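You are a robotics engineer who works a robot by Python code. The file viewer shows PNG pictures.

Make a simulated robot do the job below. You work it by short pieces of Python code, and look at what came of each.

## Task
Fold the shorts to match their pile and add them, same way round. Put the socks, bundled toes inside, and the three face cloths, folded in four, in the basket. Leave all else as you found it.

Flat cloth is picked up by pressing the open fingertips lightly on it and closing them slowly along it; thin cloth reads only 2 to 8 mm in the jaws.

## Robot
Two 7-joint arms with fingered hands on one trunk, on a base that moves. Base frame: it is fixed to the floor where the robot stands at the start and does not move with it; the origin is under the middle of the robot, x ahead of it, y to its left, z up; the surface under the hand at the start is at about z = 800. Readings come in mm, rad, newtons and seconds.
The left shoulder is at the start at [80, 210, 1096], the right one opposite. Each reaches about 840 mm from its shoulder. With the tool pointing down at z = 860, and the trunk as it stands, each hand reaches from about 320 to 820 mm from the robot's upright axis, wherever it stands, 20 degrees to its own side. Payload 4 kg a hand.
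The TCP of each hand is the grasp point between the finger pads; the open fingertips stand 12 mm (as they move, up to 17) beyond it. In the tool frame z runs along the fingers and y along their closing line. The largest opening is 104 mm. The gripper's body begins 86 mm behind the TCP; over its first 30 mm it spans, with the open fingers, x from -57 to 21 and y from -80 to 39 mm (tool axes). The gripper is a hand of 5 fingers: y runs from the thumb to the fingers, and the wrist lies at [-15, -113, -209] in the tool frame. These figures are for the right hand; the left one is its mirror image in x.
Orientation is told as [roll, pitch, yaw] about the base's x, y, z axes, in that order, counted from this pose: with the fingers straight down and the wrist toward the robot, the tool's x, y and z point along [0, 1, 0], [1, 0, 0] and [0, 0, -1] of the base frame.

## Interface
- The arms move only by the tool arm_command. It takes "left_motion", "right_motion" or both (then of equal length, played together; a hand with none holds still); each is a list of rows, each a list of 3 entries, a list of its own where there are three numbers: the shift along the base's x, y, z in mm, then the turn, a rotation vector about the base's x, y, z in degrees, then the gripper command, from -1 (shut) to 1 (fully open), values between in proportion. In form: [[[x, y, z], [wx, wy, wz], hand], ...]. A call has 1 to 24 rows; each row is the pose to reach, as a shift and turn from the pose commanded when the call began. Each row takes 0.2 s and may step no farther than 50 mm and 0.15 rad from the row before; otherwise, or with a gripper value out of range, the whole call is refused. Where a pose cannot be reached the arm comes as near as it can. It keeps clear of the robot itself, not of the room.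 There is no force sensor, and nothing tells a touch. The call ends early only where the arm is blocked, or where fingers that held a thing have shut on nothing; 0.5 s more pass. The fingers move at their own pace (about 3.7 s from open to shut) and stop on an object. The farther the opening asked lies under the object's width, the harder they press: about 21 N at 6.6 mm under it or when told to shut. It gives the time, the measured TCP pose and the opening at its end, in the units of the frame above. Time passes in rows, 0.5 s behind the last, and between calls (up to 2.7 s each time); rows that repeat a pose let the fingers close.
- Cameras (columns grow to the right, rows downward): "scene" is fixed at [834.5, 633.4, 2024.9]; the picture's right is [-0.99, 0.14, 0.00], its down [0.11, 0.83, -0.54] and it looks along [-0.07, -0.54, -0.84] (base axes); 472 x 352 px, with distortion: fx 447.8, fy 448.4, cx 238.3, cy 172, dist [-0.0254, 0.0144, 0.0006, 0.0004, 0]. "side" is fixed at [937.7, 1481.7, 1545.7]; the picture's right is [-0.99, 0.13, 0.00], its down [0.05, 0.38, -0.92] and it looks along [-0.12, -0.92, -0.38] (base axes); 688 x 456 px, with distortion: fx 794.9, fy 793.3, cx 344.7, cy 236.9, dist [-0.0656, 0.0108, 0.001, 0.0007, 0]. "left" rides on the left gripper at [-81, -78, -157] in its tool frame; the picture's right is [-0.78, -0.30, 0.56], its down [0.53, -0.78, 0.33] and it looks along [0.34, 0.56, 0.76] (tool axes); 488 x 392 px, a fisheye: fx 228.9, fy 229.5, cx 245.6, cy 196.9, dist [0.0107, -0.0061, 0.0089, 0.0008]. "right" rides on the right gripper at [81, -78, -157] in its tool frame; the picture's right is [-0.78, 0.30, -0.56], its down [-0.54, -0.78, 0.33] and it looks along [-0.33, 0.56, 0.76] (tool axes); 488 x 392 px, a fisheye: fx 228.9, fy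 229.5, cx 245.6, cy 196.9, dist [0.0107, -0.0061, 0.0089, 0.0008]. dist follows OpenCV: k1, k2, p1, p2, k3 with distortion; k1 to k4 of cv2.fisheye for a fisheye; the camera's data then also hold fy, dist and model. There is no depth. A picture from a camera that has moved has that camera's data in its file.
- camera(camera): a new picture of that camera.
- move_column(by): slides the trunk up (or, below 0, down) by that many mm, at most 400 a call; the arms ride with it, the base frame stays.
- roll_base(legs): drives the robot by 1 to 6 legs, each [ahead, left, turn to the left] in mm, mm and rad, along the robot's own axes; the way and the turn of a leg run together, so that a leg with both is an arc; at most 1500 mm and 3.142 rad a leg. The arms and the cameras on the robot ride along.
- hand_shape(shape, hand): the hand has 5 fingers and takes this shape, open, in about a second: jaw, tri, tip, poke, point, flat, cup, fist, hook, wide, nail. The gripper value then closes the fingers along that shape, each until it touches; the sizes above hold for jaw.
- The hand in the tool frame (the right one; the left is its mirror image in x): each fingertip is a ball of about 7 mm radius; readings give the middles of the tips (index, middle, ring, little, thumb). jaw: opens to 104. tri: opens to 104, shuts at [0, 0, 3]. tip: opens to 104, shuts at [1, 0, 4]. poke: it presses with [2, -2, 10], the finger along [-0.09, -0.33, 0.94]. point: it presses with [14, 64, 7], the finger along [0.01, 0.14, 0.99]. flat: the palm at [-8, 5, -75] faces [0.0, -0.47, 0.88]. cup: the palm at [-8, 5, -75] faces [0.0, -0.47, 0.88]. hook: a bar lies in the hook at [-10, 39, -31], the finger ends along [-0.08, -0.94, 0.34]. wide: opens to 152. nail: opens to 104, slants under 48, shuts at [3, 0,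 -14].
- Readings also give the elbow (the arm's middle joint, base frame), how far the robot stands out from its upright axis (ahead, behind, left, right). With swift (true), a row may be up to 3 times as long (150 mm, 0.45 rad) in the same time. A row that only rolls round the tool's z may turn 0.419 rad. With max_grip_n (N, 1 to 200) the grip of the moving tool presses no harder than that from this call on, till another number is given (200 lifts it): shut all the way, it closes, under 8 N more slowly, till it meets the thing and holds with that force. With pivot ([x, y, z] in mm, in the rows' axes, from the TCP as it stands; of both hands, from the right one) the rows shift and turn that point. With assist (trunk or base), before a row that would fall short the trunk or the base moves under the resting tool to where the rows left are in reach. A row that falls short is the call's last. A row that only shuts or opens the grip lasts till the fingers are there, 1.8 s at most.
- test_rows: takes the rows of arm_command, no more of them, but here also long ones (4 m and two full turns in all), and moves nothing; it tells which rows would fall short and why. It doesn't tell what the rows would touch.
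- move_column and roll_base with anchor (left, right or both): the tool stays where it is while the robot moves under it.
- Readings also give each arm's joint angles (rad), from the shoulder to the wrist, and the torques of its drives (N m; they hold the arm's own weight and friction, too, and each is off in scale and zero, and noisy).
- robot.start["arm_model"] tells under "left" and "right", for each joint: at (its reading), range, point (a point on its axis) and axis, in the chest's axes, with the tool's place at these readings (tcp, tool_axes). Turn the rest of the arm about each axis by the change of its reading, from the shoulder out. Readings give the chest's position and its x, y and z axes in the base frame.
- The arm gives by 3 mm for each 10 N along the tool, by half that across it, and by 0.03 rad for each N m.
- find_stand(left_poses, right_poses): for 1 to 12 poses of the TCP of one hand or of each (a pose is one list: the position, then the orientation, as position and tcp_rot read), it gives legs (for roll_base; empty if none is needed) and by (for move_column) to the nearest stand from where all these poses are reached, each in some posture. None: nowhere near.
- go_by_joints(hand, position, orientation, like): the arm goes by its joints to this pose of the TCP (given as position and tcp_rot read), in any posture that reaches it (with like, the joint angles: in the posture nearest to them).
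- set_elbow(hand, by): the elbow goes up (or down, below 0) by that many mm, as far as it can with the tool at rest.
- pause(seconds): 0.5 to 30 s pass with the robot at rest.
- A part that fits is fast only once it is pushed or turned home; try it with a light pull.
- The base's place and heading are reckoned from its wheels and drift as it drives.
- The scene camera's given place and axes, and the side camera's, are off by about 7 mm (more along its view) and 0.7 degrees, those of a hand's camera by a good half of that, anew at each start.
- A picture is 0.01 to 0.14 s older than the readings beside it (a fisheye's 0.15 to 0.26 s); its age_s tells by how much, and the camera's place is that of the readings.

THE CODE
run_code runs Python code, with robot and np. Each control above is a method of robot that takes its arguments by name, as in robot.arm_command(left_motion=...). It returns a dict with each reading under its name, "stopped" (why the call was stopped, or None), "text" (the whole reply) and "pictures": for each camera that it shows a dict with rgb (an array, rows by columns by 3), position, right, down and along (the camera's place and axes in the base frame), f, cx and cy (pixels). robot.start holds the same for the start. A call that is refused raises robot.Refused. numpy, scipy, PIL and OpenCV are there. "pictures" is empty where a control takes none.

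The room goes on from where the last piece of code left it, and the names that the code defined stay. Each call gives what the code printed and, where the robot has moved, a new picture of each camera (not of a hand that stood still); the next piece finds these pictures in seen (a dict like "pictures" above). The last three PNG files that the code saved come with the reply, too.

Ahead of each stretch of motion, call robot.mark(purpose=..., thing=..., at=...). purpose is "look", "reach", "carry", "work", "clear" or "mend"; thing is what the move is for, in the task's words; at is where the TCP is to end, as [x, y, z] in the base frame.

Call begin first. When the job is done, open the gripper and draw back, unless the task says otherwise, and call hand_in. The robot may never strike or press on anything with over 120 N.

Request:
begin()

```text
The code runs in /workdir/runs/start0.
time_s: 0.0
left_position: [596.5, 121.6, 1010.6]
left_tcp_rot: [0.0, 0.002, 0.0]
left_opening: 103.6
left_shape: jaw
left_fingertips: [[-6.3, 58.1, 3.2], [11.3, 58.4, 4.2], [28.2, 60.7, -0.1], [43.1, 58.1, -18.7], [-0.2, -59.2, 2.3]]
left_joint angles: [-0.134, 1.152, -0.065, 1.438, -0.052, -1.95, 0.145]
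left_joint torques: [1.42, 13.99, 0.21, 3.26, -0.13, 0.8, 0.27]
left_elbow: [344.0, 176.0, 956.0]
right_position: [477.1, -351.3, 1022.5]
right_tcp_rot: [0.0, 0.002, 0.0]
right_opening: 103.6
right_shape: jaw
right_fingertips: [[6.6, 57.6, 3.1], [-11.3, 59.1, 3.9], [-27.7, 59.3, 0.4], [-43.5, 56.6, -20.0], [-0.3, -58.8, 2.1]]
right_joint angles: [1.196, 1.401, -0.859, 1.772, 1.23, -1.707, 0.365]
right_joint torques: [0.33, 10.79, 4.09, 0.3, -0.25, 0.96, 0.12]
right_elbow: [173.0, -489.0, 1033.0]
trunk travel left (down, up): [-471.0, 369.0]
robot x, y, heading: [1.1, 1.9, 0.002]
stands out: [670.0, 270.0, 280.0, 560.0]
chest position: [3.1, -1.2, 1096.4]
chest axes: [[1.0, 0.0, -0.0028], [0.0, 1.0, 0.0011], [0.0028, -0.0011, 1.0]]
at 0 s; pictures: scene, right, left, side
```

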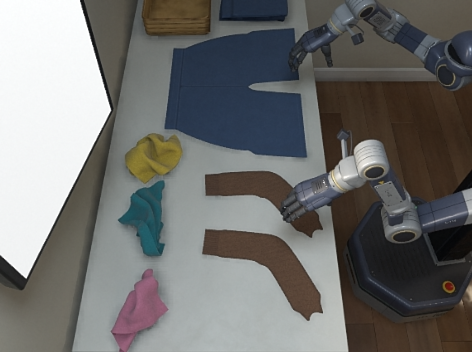

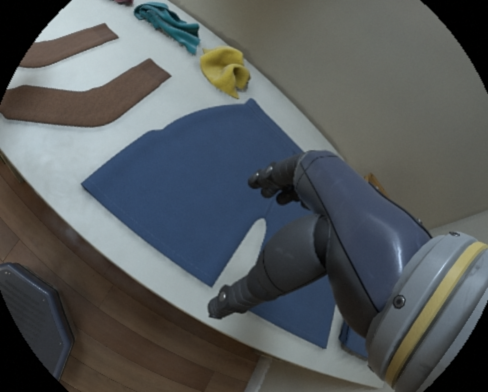

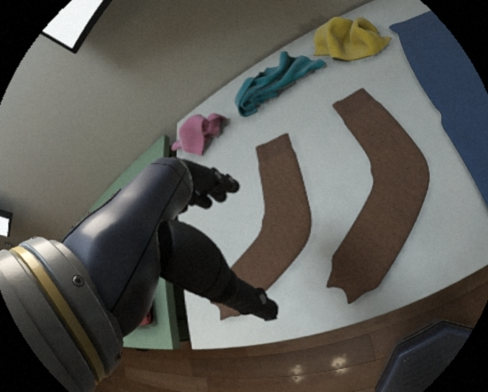

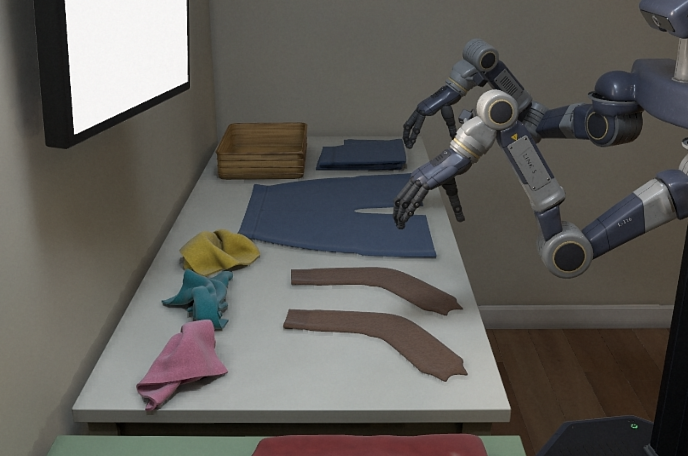

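```python
import cv2, json
from PIL import Image
S=robot.start
print(S.keys())
for k,p in S['pictures'].items():
    print(k,{a:(b if a!='rgb' else b.shape) for a,b in p.items()})
print(S['arm_model'])
def save(p,name,crop=None,scale=3):
    im=p['rgb'] if isinstance(p,dict) else p
    if crop: im=im[crop[1]:crop[3],crop[0]:crop[2]]
    im=cv2.resize(im,None,fx=scale,fy=scale,interpolation=cv2.INTER_CUBIC)
    Image.fromarray(im).save(name)
save(S['pictures']['scene'],'a.png',scale=3)
save(S['pictures']['side'],'b.png',crop=(180,100,480,290),scale=5)
save(S['pictures']['right'],'c.png',scale=3)
```

```text
dict_keys(['stopped', 'text', 'time_s', 'left_position', 'left_tcp_rot', 'left_opening', 'left_shape', 'left_fingertips', 'left_joint angles', 'left_joint torques', 'left_elbow', 'right_position', 'right_tcp_rot', 'right_opening', 'right_shape', 'right_fingertips', 'right_joint angles', 'right_joint torques', 'right_elbow', 'trunk travel left (down, up)', 'robot x, y, heading', 'stands out', 'chest position', 'chest axes', 'pictures', 'arm_model'])
scene {'position': array([ 834.5,  633.4, 2024.9]), 'right': array([-0.9907,  0.1359,  0.    ]), 'down': array([ 0.1144,  0.8333, -0.5408]), 'along': array([-0.0735, -0.5358, -0.8411]), 'f': 447.8, 'cx': 238.3, 'cy': 172.0, 'fy': 448.4, 'dist': array([-0.0254,  0.0144,  0.0006,  0.0004,  0.    ]), 'model': 'radial', 'age_s': 0.028, 'rgb': (352, 472, 3)}
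right {'position': array([ 398.9, -270.5, 1179.6]), 'right': array([ 0.2973, -0.7769,  0.5551]), 'down': array([-0.7771, -0.5347, -0.332 ]), 'along': array([ 0.5547, -0.3327, -0.7627]), 'f': 228.9, 'cx': 245.6, 'cy': 196.9, 'fy': 229.5, 'dist': array([ 0.0107, -0.0061,  0.0089,  0.0008]), 'model': 'fisheye', 'age_s': 0.219, 'rgb': (392, 488, 3)}
left {'position': array([ 517.4,   40.2, 1166.8]), 'right': array([-0.2968, -0.7754, -0.5574]), 'down': array([-0.7778,  0.5349, -0.33  ]), 'along': array([ 0.5541,  0.3357, -0.7618]), 'f': 228.9, 'cx': 245.6, 'cy': 196.9, 'fy': 229.5, 'dist': array([ 0.0107, -0.0061,  0.0089,  0.0008]), 'model': 'fisheye', 'age_s': 0.2, 'rgb': (392, 488, 3)}
side {'position': array([ 937.7, 1481.7, 1545.7]), 'right': array([-0.9918,  0.1275,  0.    ]), 'down': array([ 0.0485,  0.3773, -0.9248]), 'along': array([-0.1179, -0.9173, -0.3804]), 'f': 794.9, 'cx': 344.7, 'cy': 236.9, 'fy': 793.3, 'dist': array([-0.0656,  0.0108,  0.001 ,  0.0007,  0.    ]), 'model': 'radial', 'age_s': 0.046, 'rgb': (456, 688, 3)}
{'left': {'at': [-0.13369, 1.15139, -0.06528, 1.43763, -0.05236, -1.94988, 0.14539], 'range': [[-1.8675, 1.8675], [-1.15192, 2.16421], [-2.56563, 2.56563], [0.03491, 2.56563], [-2.86234, 2.86234], [-2.00713, 2.00713], [-3.00197, 3.00197]], 'point': [[76.7, 211.3, 70.1], [76.9, 211.2, 0.1], [158.5, 200.2, -36.3], [341.0, 176.9, -139.5], [372.9, 166.2, -47.4], [476.6, 139.1, 126.1], [518.9, 139.0, 70.4]], 'axis': [[-0.0028, 0.0011, 1.0], [-0.1334, -0.9911, 0.0007], [-0.9063, 0.1223, 0.4046], [-0.1592, -0.9855, -0.0589], [-0.5084, 0.133, -0.8508], [-0.1148, -0.9897, -0.0861], [-0.6047, 0.0009, 0.7964]], 'slides': [False, False, False, False, False, False, False], 'tcp': [590.8, 123.9, -82.6], 'tool_axes': [[-0.0006, 1.0, -0.0015], [1.0, 0.0006, 0.0037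], [0.0037, -0.0015, -1.0]]}, 'right': {'at': [1.1959, 1.40185, -0.85783, 1.77168, 1.22958, -1.70606, 0.3646], 'range': [[-1.8675, 1.8675], [-1.15192, 2.16421], [-2.56563, 2.56563], [0.03491, 2.56563], [-2.86234, 2.86234], [-2.00713, 2.00713], [-3.00197, 3.00197]], 'point': [[76.7, -208.7, 70.5], [76.9, -208.8, 0.5], [109.5, -291.4, -14.4], [170.5, -487.6, -62.2], [223.4, -436.2, 2.5], [357.1, -363.8, 138.5], [399.4, -363.9, 82.7]], 'axis': [[0.0028, -0.0011, -1.0], [-0.9306, -0.3661, -0.0022], [0.3614, -0.9175, -0.1661], [-0.5642, -0.357, 0.7445], [0.6553, 0.3549, 0.6668], [0.2846, -0.9337, 0.2173], [0.6049, -0.0009, -0.7963]], 'slides': [False, False, False, False, False, False, False], 'tcp': [471.3, -349.1, -70.3], 'tool_axes': [[-0.0007, 1.0, -0.0017], [1.0, 0.0007, 0.0039], [0.0039, -0.0017, -1.0]]}}
at 0 s; pictures: a.png, b.png, c.png
```

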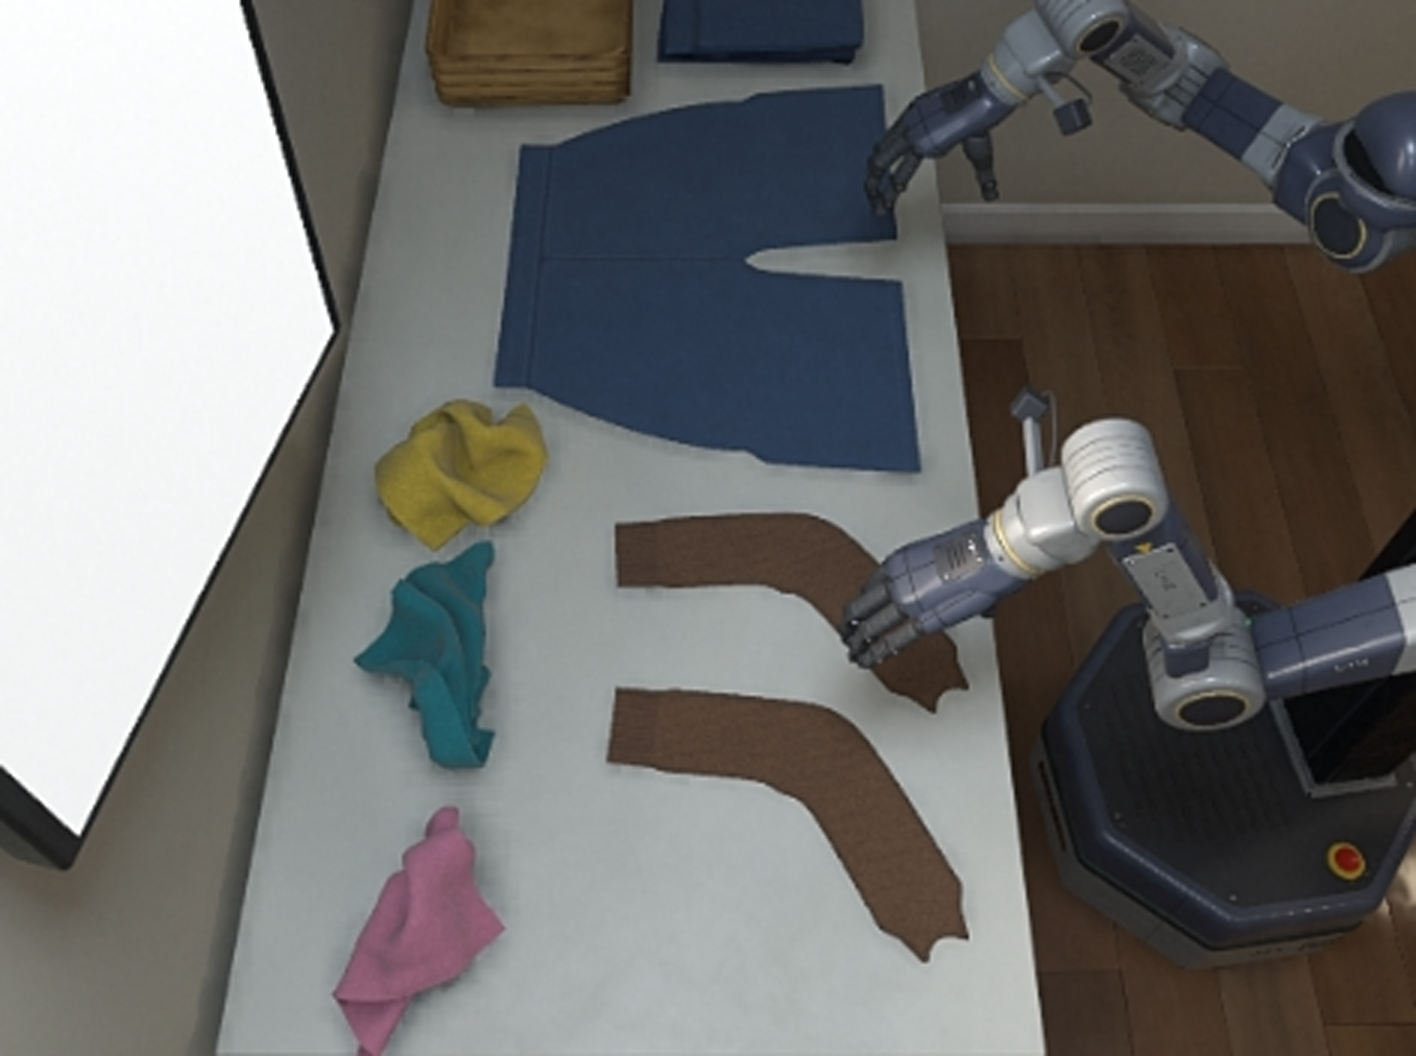

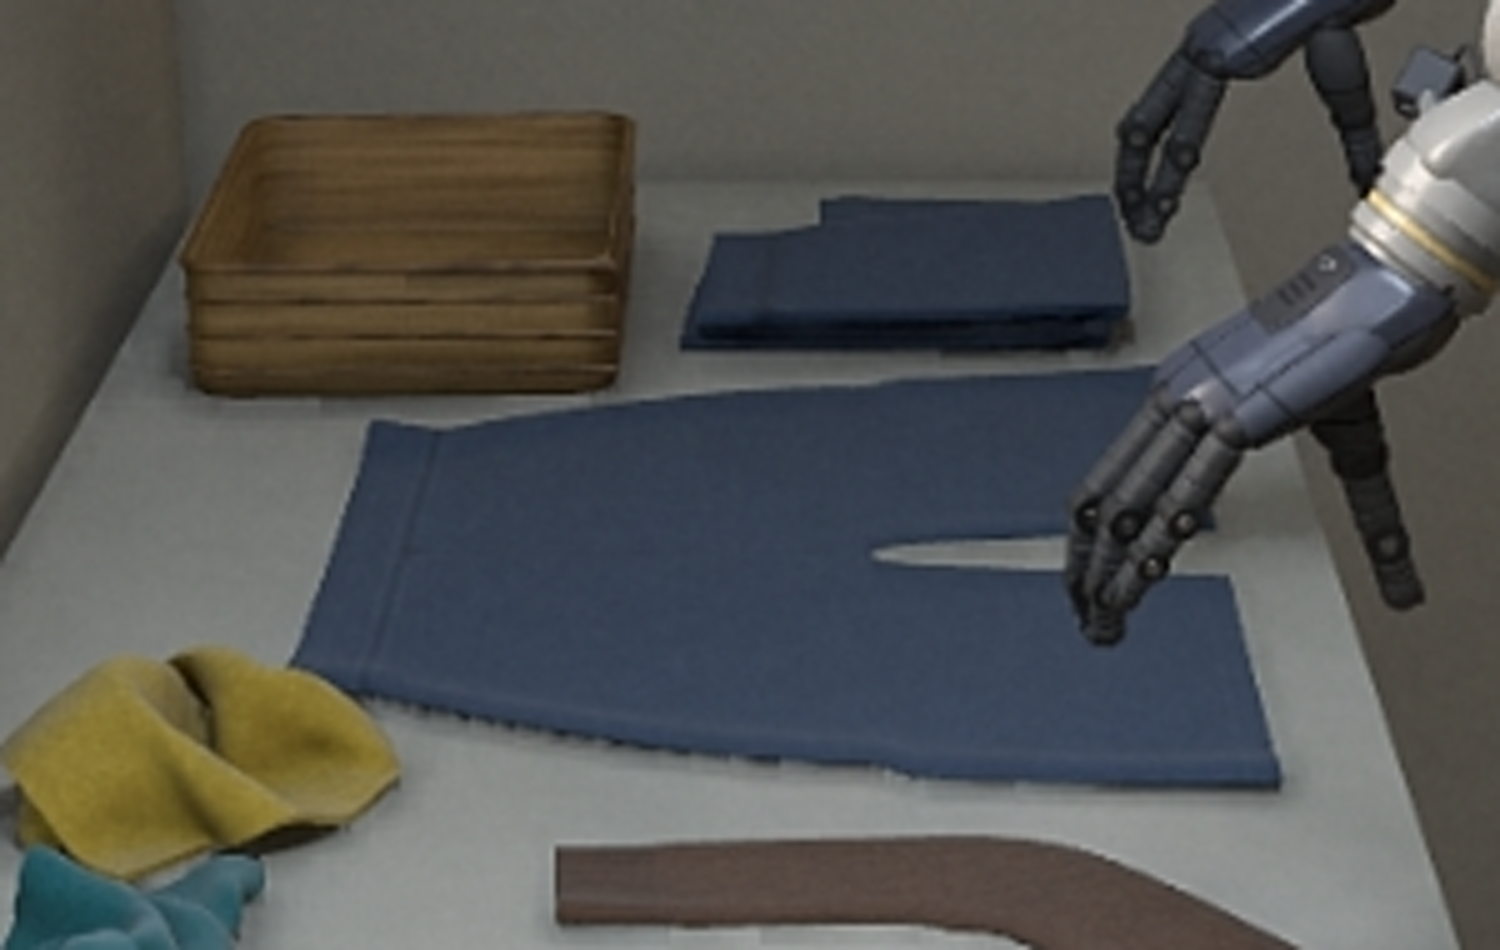

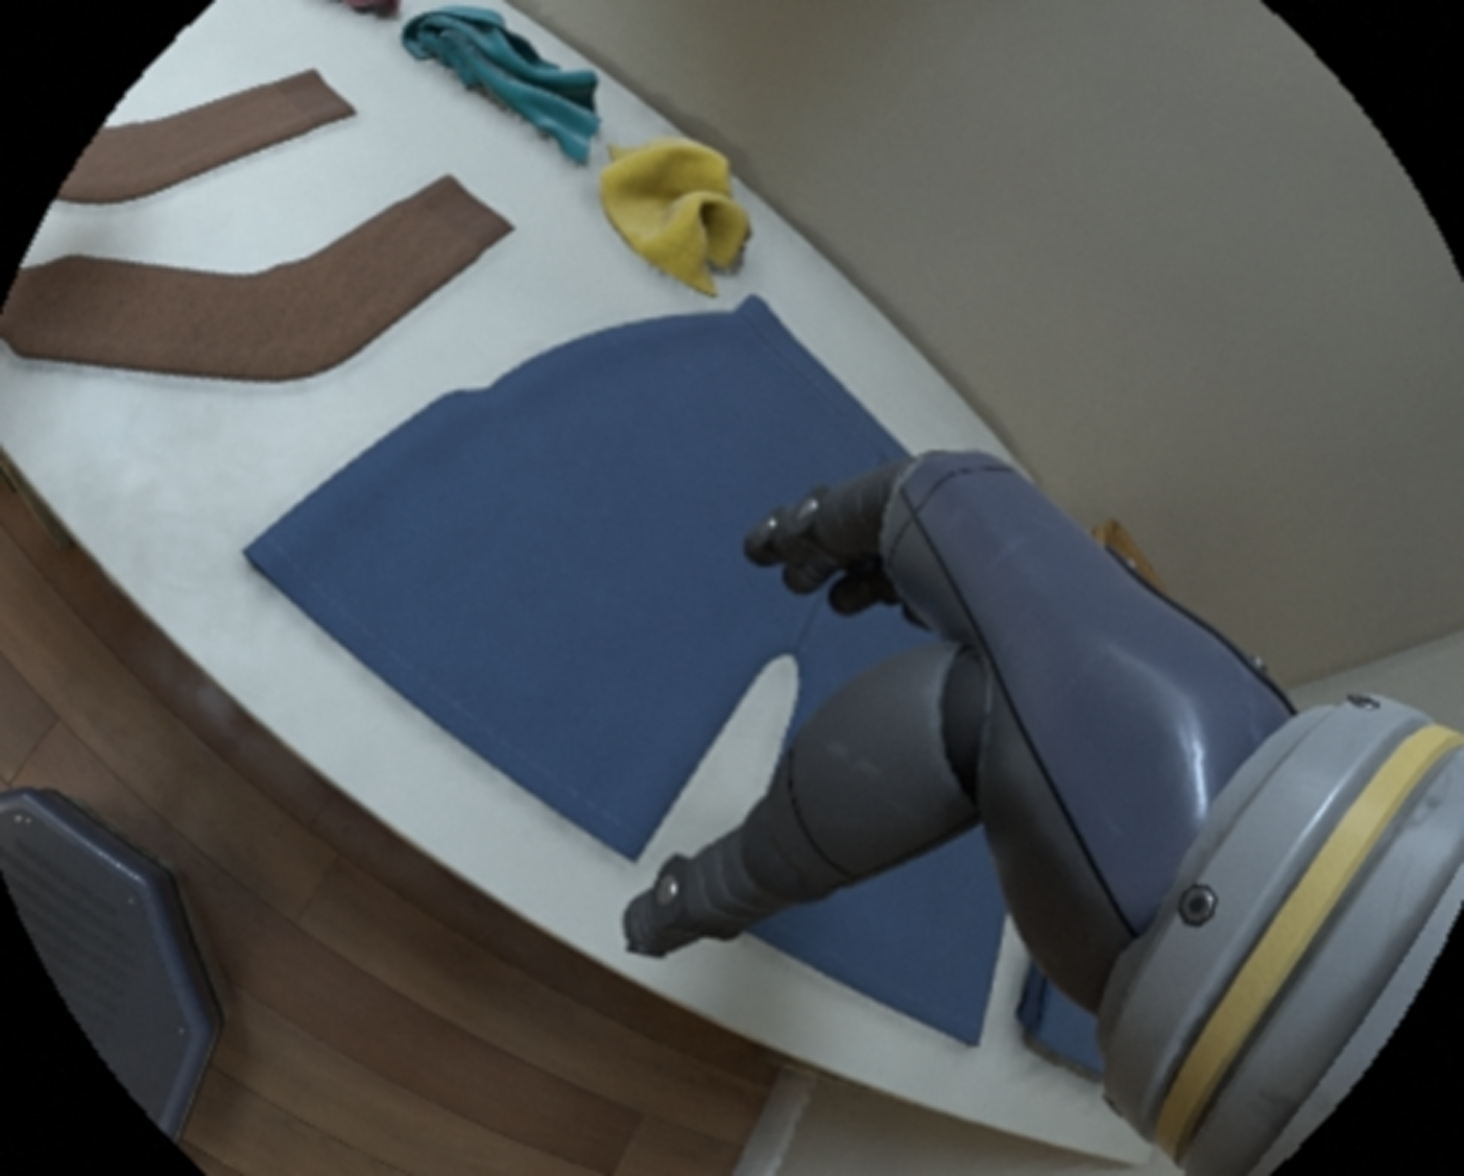

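```python
def camR(p): return np.array([p['right'],p['down'],p['along']],float)
def proj(p,P):
    P=np.asarray(P,float); sh=P.shape[:-1]
    Q=(P.reshape(-1,3)-p['position'])@camR(p).T
    d=p['dist']
    if p['model']=='fisheye':
        r=np.hypot(Q[:,0],Q[:,1]); th=np.arctan2(r,Q[:,2])
        td=th*(1+d[0]*th**2+d[1]*th**4+d[2]*th**6+d[3]*th**8)
        x=Q[:,0]/np.maximum(r,1e-9)*td; y=Q[:,1]/np.maximum(r,1e-9)*td
    else:
        a=Q[:,0]/Q[:,2]; b=Q[:,1]/Q[:,2]; r2=a*a+b*b
        k=1+d[0]*r2+d[1]*r2**2+d[4]*r2**3
        x=a*k+2*d[2]*a*b+d[3]*(r2+2*a*a); y=b*k+d[2]*(r2+2*b*b)+2*d[3]*a*b
        x[Q[:,2]<=0]=99
    return np.stack([p['f']*x+p['cx'],p['fy']*y+p['cy']],-1).reshape(sh+(2,))
def ray(p,uv):
    K=np.array([[p['f'],0,p['cx']],[0,p['fy'],p['cy']],[0,0,1]])
    uv=np.array(uv,float).reshape(-1,1,2)
    if p['model']=='fisheye':
        x=(uv[:,0,0]-p['cx'])/p['f']; y=(uv[:,0,1]-p['cy'])/p['fy']; td=np.hypot(x,y); th=td.copy(); d=p['dist']
        for _ in range(20): th=td/(1+d[0]*th**2+d[1]*th**4+d[2]*th**6+d[3]*th**8)
        v=np.stack([x/td*np.sin(th),y/td*np.sin(th),np.cos(th)],-1)
    else:
        n=cv2.undistortPoints(uv,K,p['dist'])[:,0]; v=np.c_[n,np.ones(len(n))]
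    v=v@camR(p); return v/np.linalg.norm(v,axis=1,keepdims=True)
def unproj(p,uv,z=800):
    v=ray(p,uv); t=(z-p['position'][2])/v[:,2]
    return np.squeeze(p['position']+v*t[:,None])
def tri(*obs):
    A=np.zeros((3,3));b=np.zeros(3)
    for p,uv in obs:
        v=ray(p,uv)[0];M=np.eye(3)-np.outer(v,v);A+=M;b+=M@p['position']
    X=np.linalg.solve(A,b)
    return X,[round(float(np.linalg.norm(np.cross(X-p['position'],ray(p,uv)[0]))),1) for p,uv in obs]
def ortho(p,xr,yr,z=800,s=1.0,grid=50,name=None):
    # picture: up = +x, left = +y
    xs=np.arange(xr[1],xr[0],-1/s); ys=np.arange(yr[1],yr[0],-1/s)
    X,Y=np.meshgrid(xs,ys,indexing='ij')
    uv=proj(p,np.stack([X,Y,np.full_like(X,z)],-1)).astype(np.float32)
    im=cv2.remap(p['rgb'],uv[...,0],uv[...,1],cv2.INTER_CUBIC)
    if grid:
        o=im.copy()
        for x in range(int(np.ceil(xr[0]/grid))*grid,int(xr[1])+1,grid):
            r=int((xr[1]-x)*s); cv2.line(o,(0,r),(o.shape[1],r),(255,255,255),1)
        for y in range(int(np.ceil(yr[0]/grid))*grid,int(yr[1])+1,grid):
            c=int((yr[1]-y)*s); cv2.line(o,(c,0),(c,o.shape[0]),(255,255,255),1)
        im=cv2.addWeighted(im,0.78,o,0.22,0)
        for x in range(int(np.ceil(xr[0]/grid))*grid,int(xr[1])+1,grid):
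            r=int((xr[1]-x)*s); cv2.putText(im,str(x),(2,r-2),0,0.4,(255,0,0),1)
        for y in range(int(np.ceil(yr[0]/grid))*grid,int(yr[1])+1,grid):
            c=int((yr[1]-y)*s); cv2.putText(im,str(y),(c+1,12),0,0.4,(255,0,0),1)
    if name: Image.fromarray(im).save(name)
    return im
P0=S['pictures']
ortho(P0['scene'],(350,1200),(-1150,750),s=0.9,grid=100,name='a.png')
ortho(P0['side'],(350,1200),(-1150,750),s=0.9,grid=100,name='b.png')
a=ortho(P0['right'],(350,1200),(-1150,750),s=0.7,grid=100)
b=ortho(P0['left'],(350,1200),(-1150,750),s=0.7,grid=100)
Image.fromarray(np.vstack([a,b])).save('c.png')
```

```text
at 0 s; pictures: a.png, b.png, c.png
```

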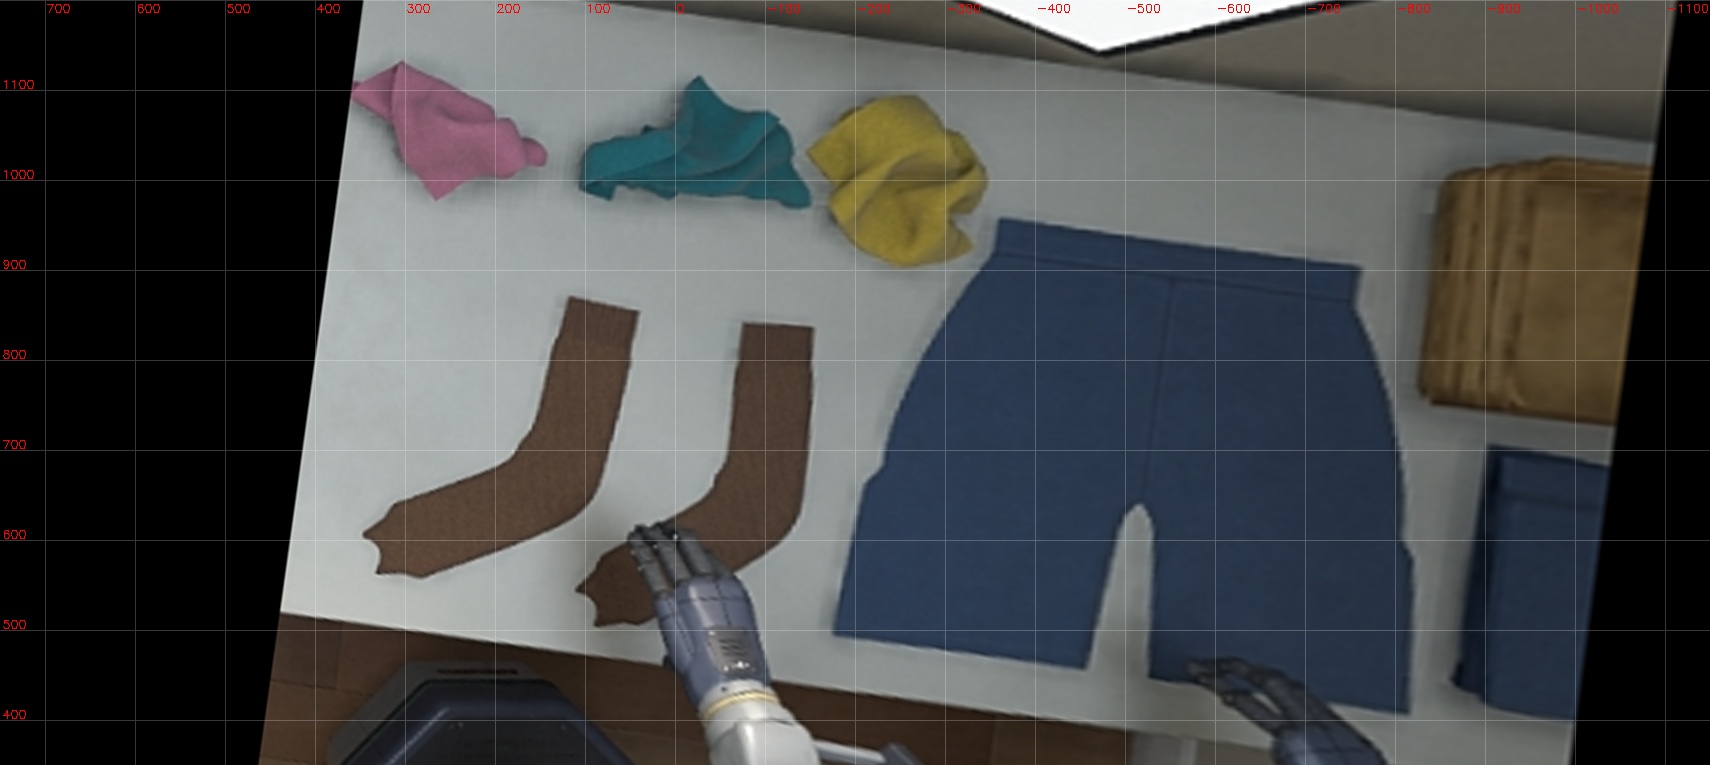

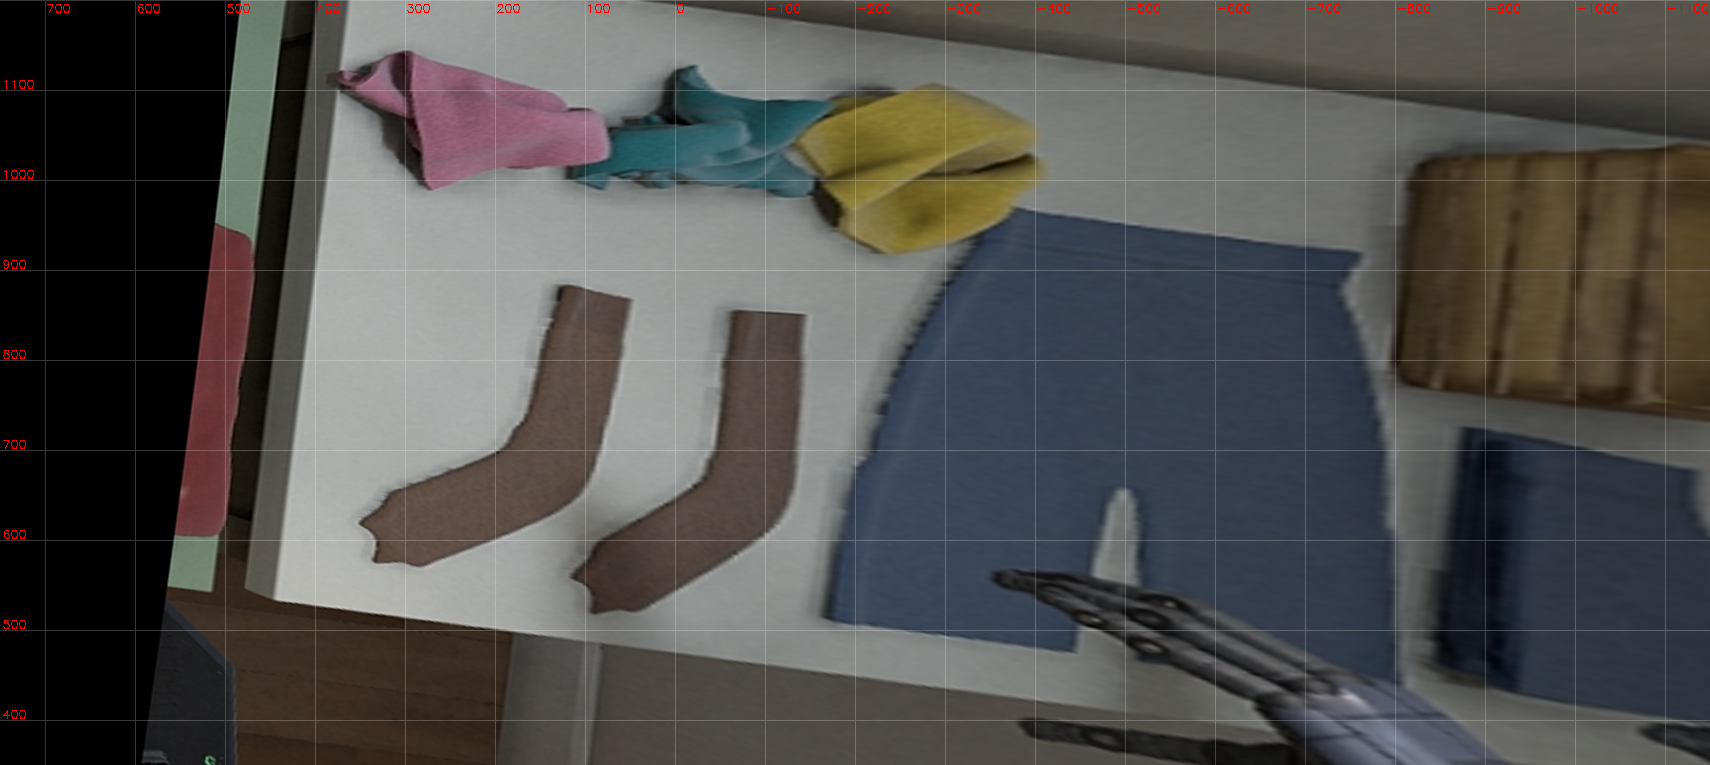

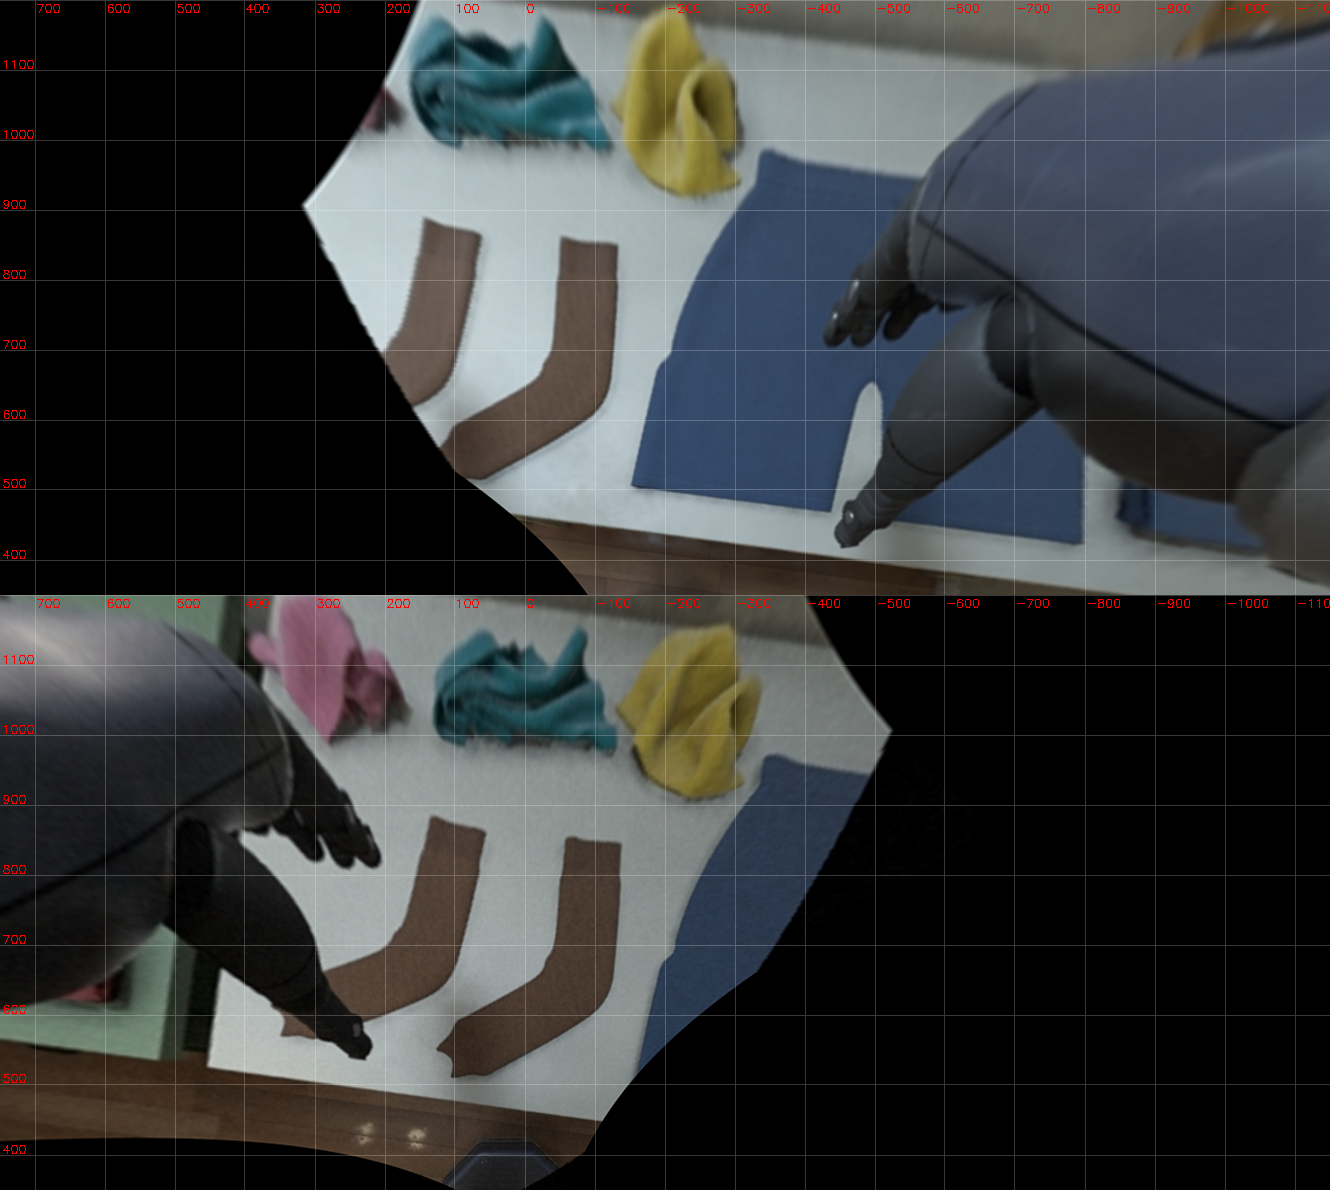

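```python
def avgcam(name,n=6):
    ps=[robot.camera(camera=name)['pictures'][name] for _ in range(n)]
    p=dict(ps[-1]); p['rgbf']=np.mean([q['rgb'].astype(float) for q in ps],0); p['rgb']=np.clip(p['rgbf']+.5,0,255).astype(np.uint8); return p
sd=avgcam('side'); sc=avgcam('scene')
def gam(im,g=0.6,gain=1.0): return (np.clip(gain*(im/255.)**g,0,1)*255).astype(np.uint8)
save(gam(sd['rgbf'],0.7,1.8),'a.png',crop=(305,128,420,180),scale=13)
save(gam(sc['rgbf'],0.7,1.8),'b.png',crop=(205,0,305,35),scale=14)
print(robot.camera(camera='side')['text'])
```

```text
taken
at 0 s; pictures: a.png, b.png
```

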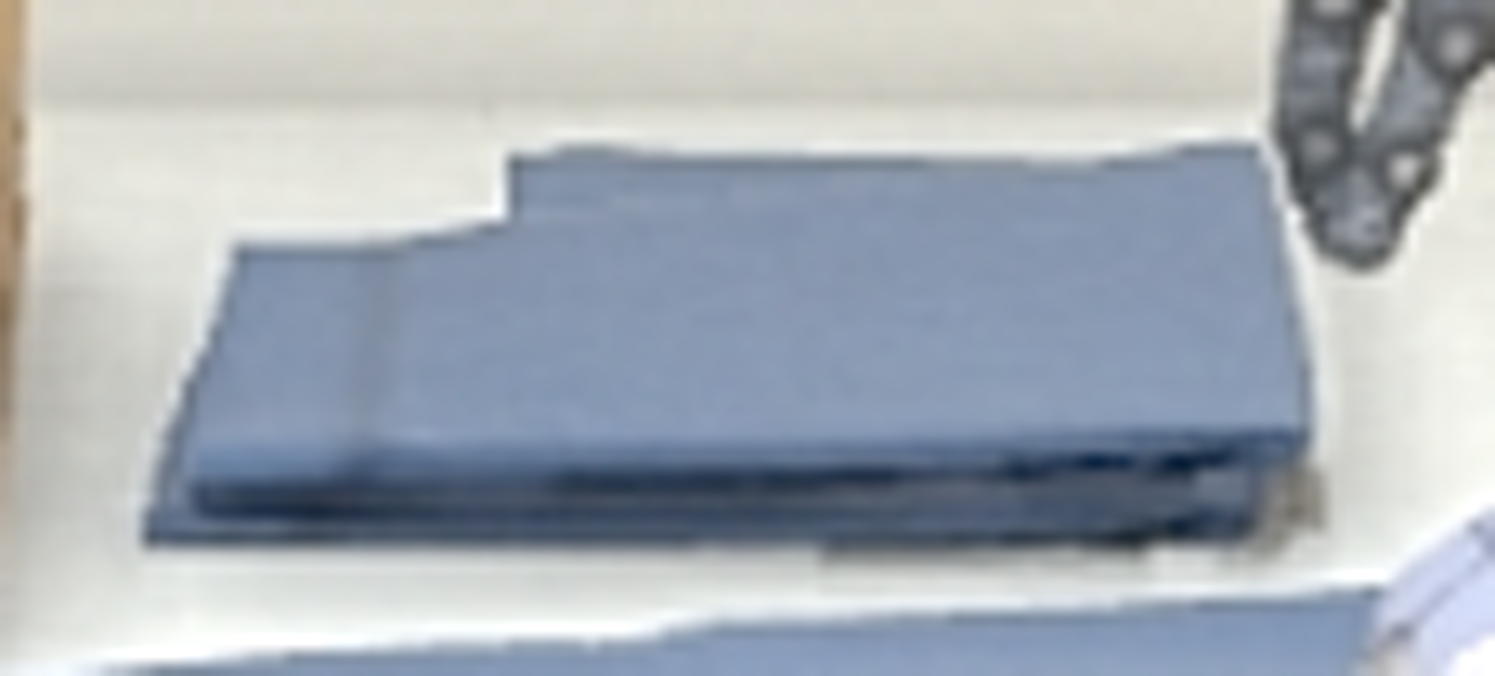

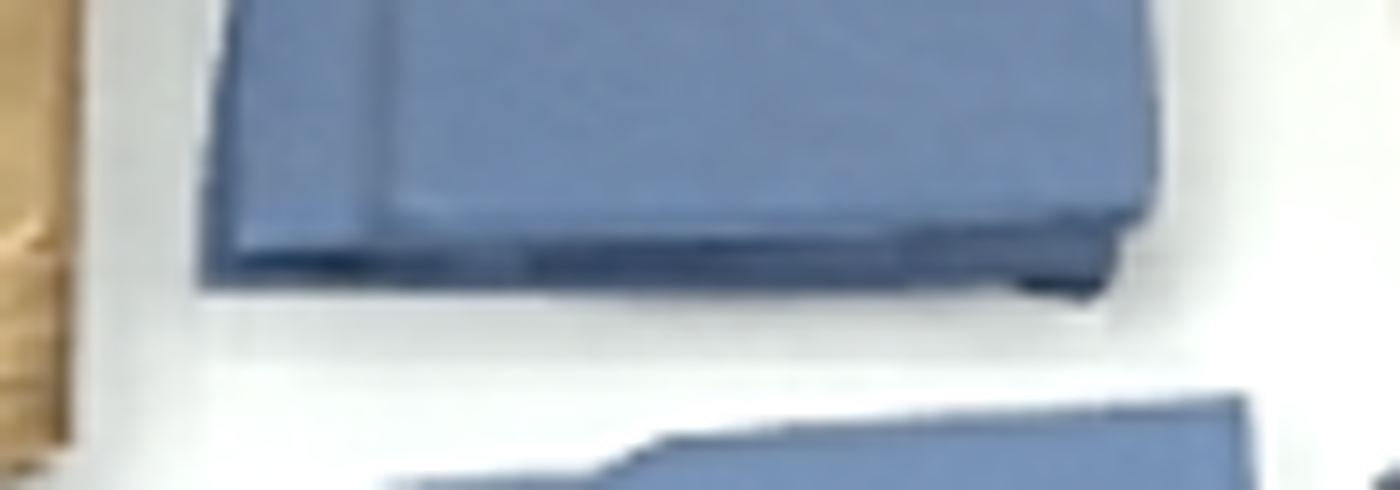

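```python
rt=avgcam('right'); lf=avgcam('left')
C0={'scene':sc,'side':sd,'right':rt,'left':lf}
# rough landmark places read from each top view (x,y at z=800)
L={'scene':{'s1a':(871,118),'s1b':(855,40),'s2a':(842,-75),'s2b':(837,-155),'s1t':(605,347),'s1u':(563,333),'s2t':(545,111),'s2u':(505,90),'wl':(958,-360),'wr':(903,-762),'hl':(496,-175),'hli':(457,-457),'hri':(447,-527),'hr':(407,-816),'cr':(641,-515)},
'side':{'s1a':(884,128),'s1b':(868,48),'s2a':(856,-64),'s2b':(851,-145),'s1t':(618,351),'s1u':(576,335),'s2t':(560,116),'s2u':(518,92),'wr':(918,-763),'hl':(510,-172),'hli':(476,-445),'cr':(657,-498),'tc':(535,446)},
'right':{'s1a':(888,144),'s1b':(866,63),'s2a':(862,-51),'s2b':(851,-132),'wl':(986,-336),'hl':(505,-152),'hli':(470,-437),'hr':(423,-795),'cr':(655,-493)},
'left':{'s1a':(883,135),'s1b':(863,56),'s2a':(854,-58),'s2b':(845,-137),'s2t':(550,127),'s2u':(511,104),'s1u':(570,348),'wl':(972,-340),'tc':(525,454)}}
UV={c:{k:proj(C0[c],[v[0],v[1],800]) for k,v in d.items()} for c,d in L.items()}
def sheet(items,name,h=7,s=10,cols=10):
    tiles=[]
    for lab,p,uv in items:
        M=np.array([[s,0,(h-uv[0])*s],[0,s,(h-uv[1])*s]],float)
        t=cv2.warpAffine(gam(p['rgb'],0.8,1.3),M,(2*h*s,2*h*s),flags=cv2.INTER_CUBIC)
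        cv2.drawMarker(t,(h*s,h*s),(255,0,0),cv2.MARKER_CROSS,12,1); cv2.putText(t,lab,(2,12),0,0.45,(255,0,0),1); t[-1]=0;t[:,-1]=0; tiles.append(t)
    while len(tiles)%cols: tiles.append(np.zeros_like(tiles[0]))
    Image.fromarray(np.vstack([np.hstack(tiles[i:i+cols]) for i in range(0,len(tiles),cols)])).save(name)
sheet([(c[:2]+' '+k,C0[c],uv) for c in UV for k,uv in UV[c].items()],'a.png')
```

```text
at 0 s; pictures: a.png
```

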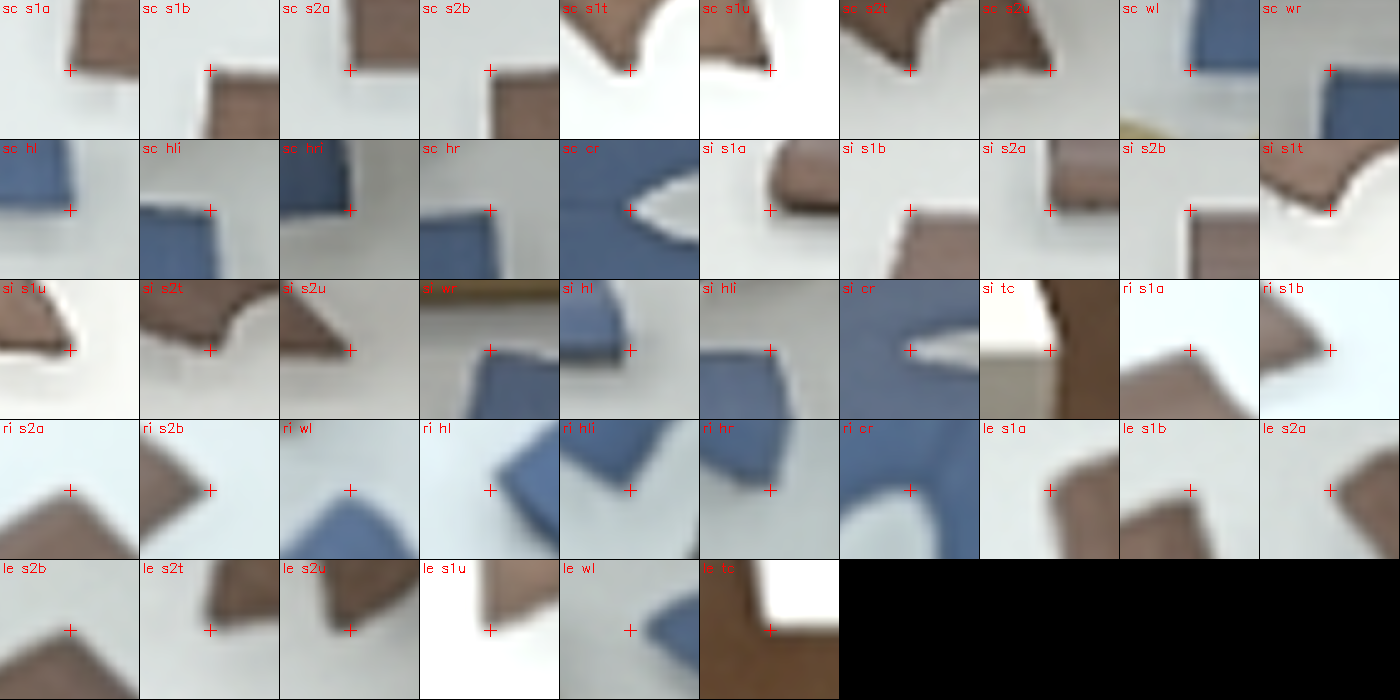

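```python
from scipy.spatial.transform import Rotation as Rot
from scipy.optimize import least_squares
B0=np.array([[0,1,0],[1,0,0],[0,0,-1]],float).T  # columns: tool axes in base
def toolR(rpy): return Rot.from_euler('xyz',rpy).as_matrix()@B0
def tips(st,h): return np.array(st[h+'_position'])+np.array(st[h+'_fingertips'])@toolR(st[h+'_tcp_rot']).T
def overlay(p,pts,name,crop,s,rad=7):
    im=cv2.resize(gam(p['rgb'],0.6,1.3)[crop[1]:crop[3],crop[0]:crop[2]],None,fx=s,fy=s,interpolation=cv2.INTER_CUBIC)
    for P in pts:
        uv=proj(p,P); d=np.linalg.norm(P-p['position'])
        c=((uv-np.array(crop[:2])+0.5)*s-0.5)
        cv2.circle(im,(int(c[0]),int(c[1])),int(rad/d*p['f']*s),(255,0,0),1)
    if name: Image.fromarray(im).save(name)
    return im
T=np.vstack([tips(S,'left'),tips(S,'right')])
a=overlay(sd,T,None,(385,110,475,240),7); b=overlay(sc,T,None,(270,40,345,235),4.67)
h=min(a.shape[0],b.shape[0]); Image.fromarray(np.hstack([a[:h],b[:h]])).save('a.png')
a=overlay(rt,T[5:],None,(190,140,330,335),5); b=overlay(lf,T[:5],None,(160,140,300,335),5)
Image.fromarray(np.hstack([a,b])).save('b.png')
```

```text
at 0 s; pictures: a.png, b.png
```

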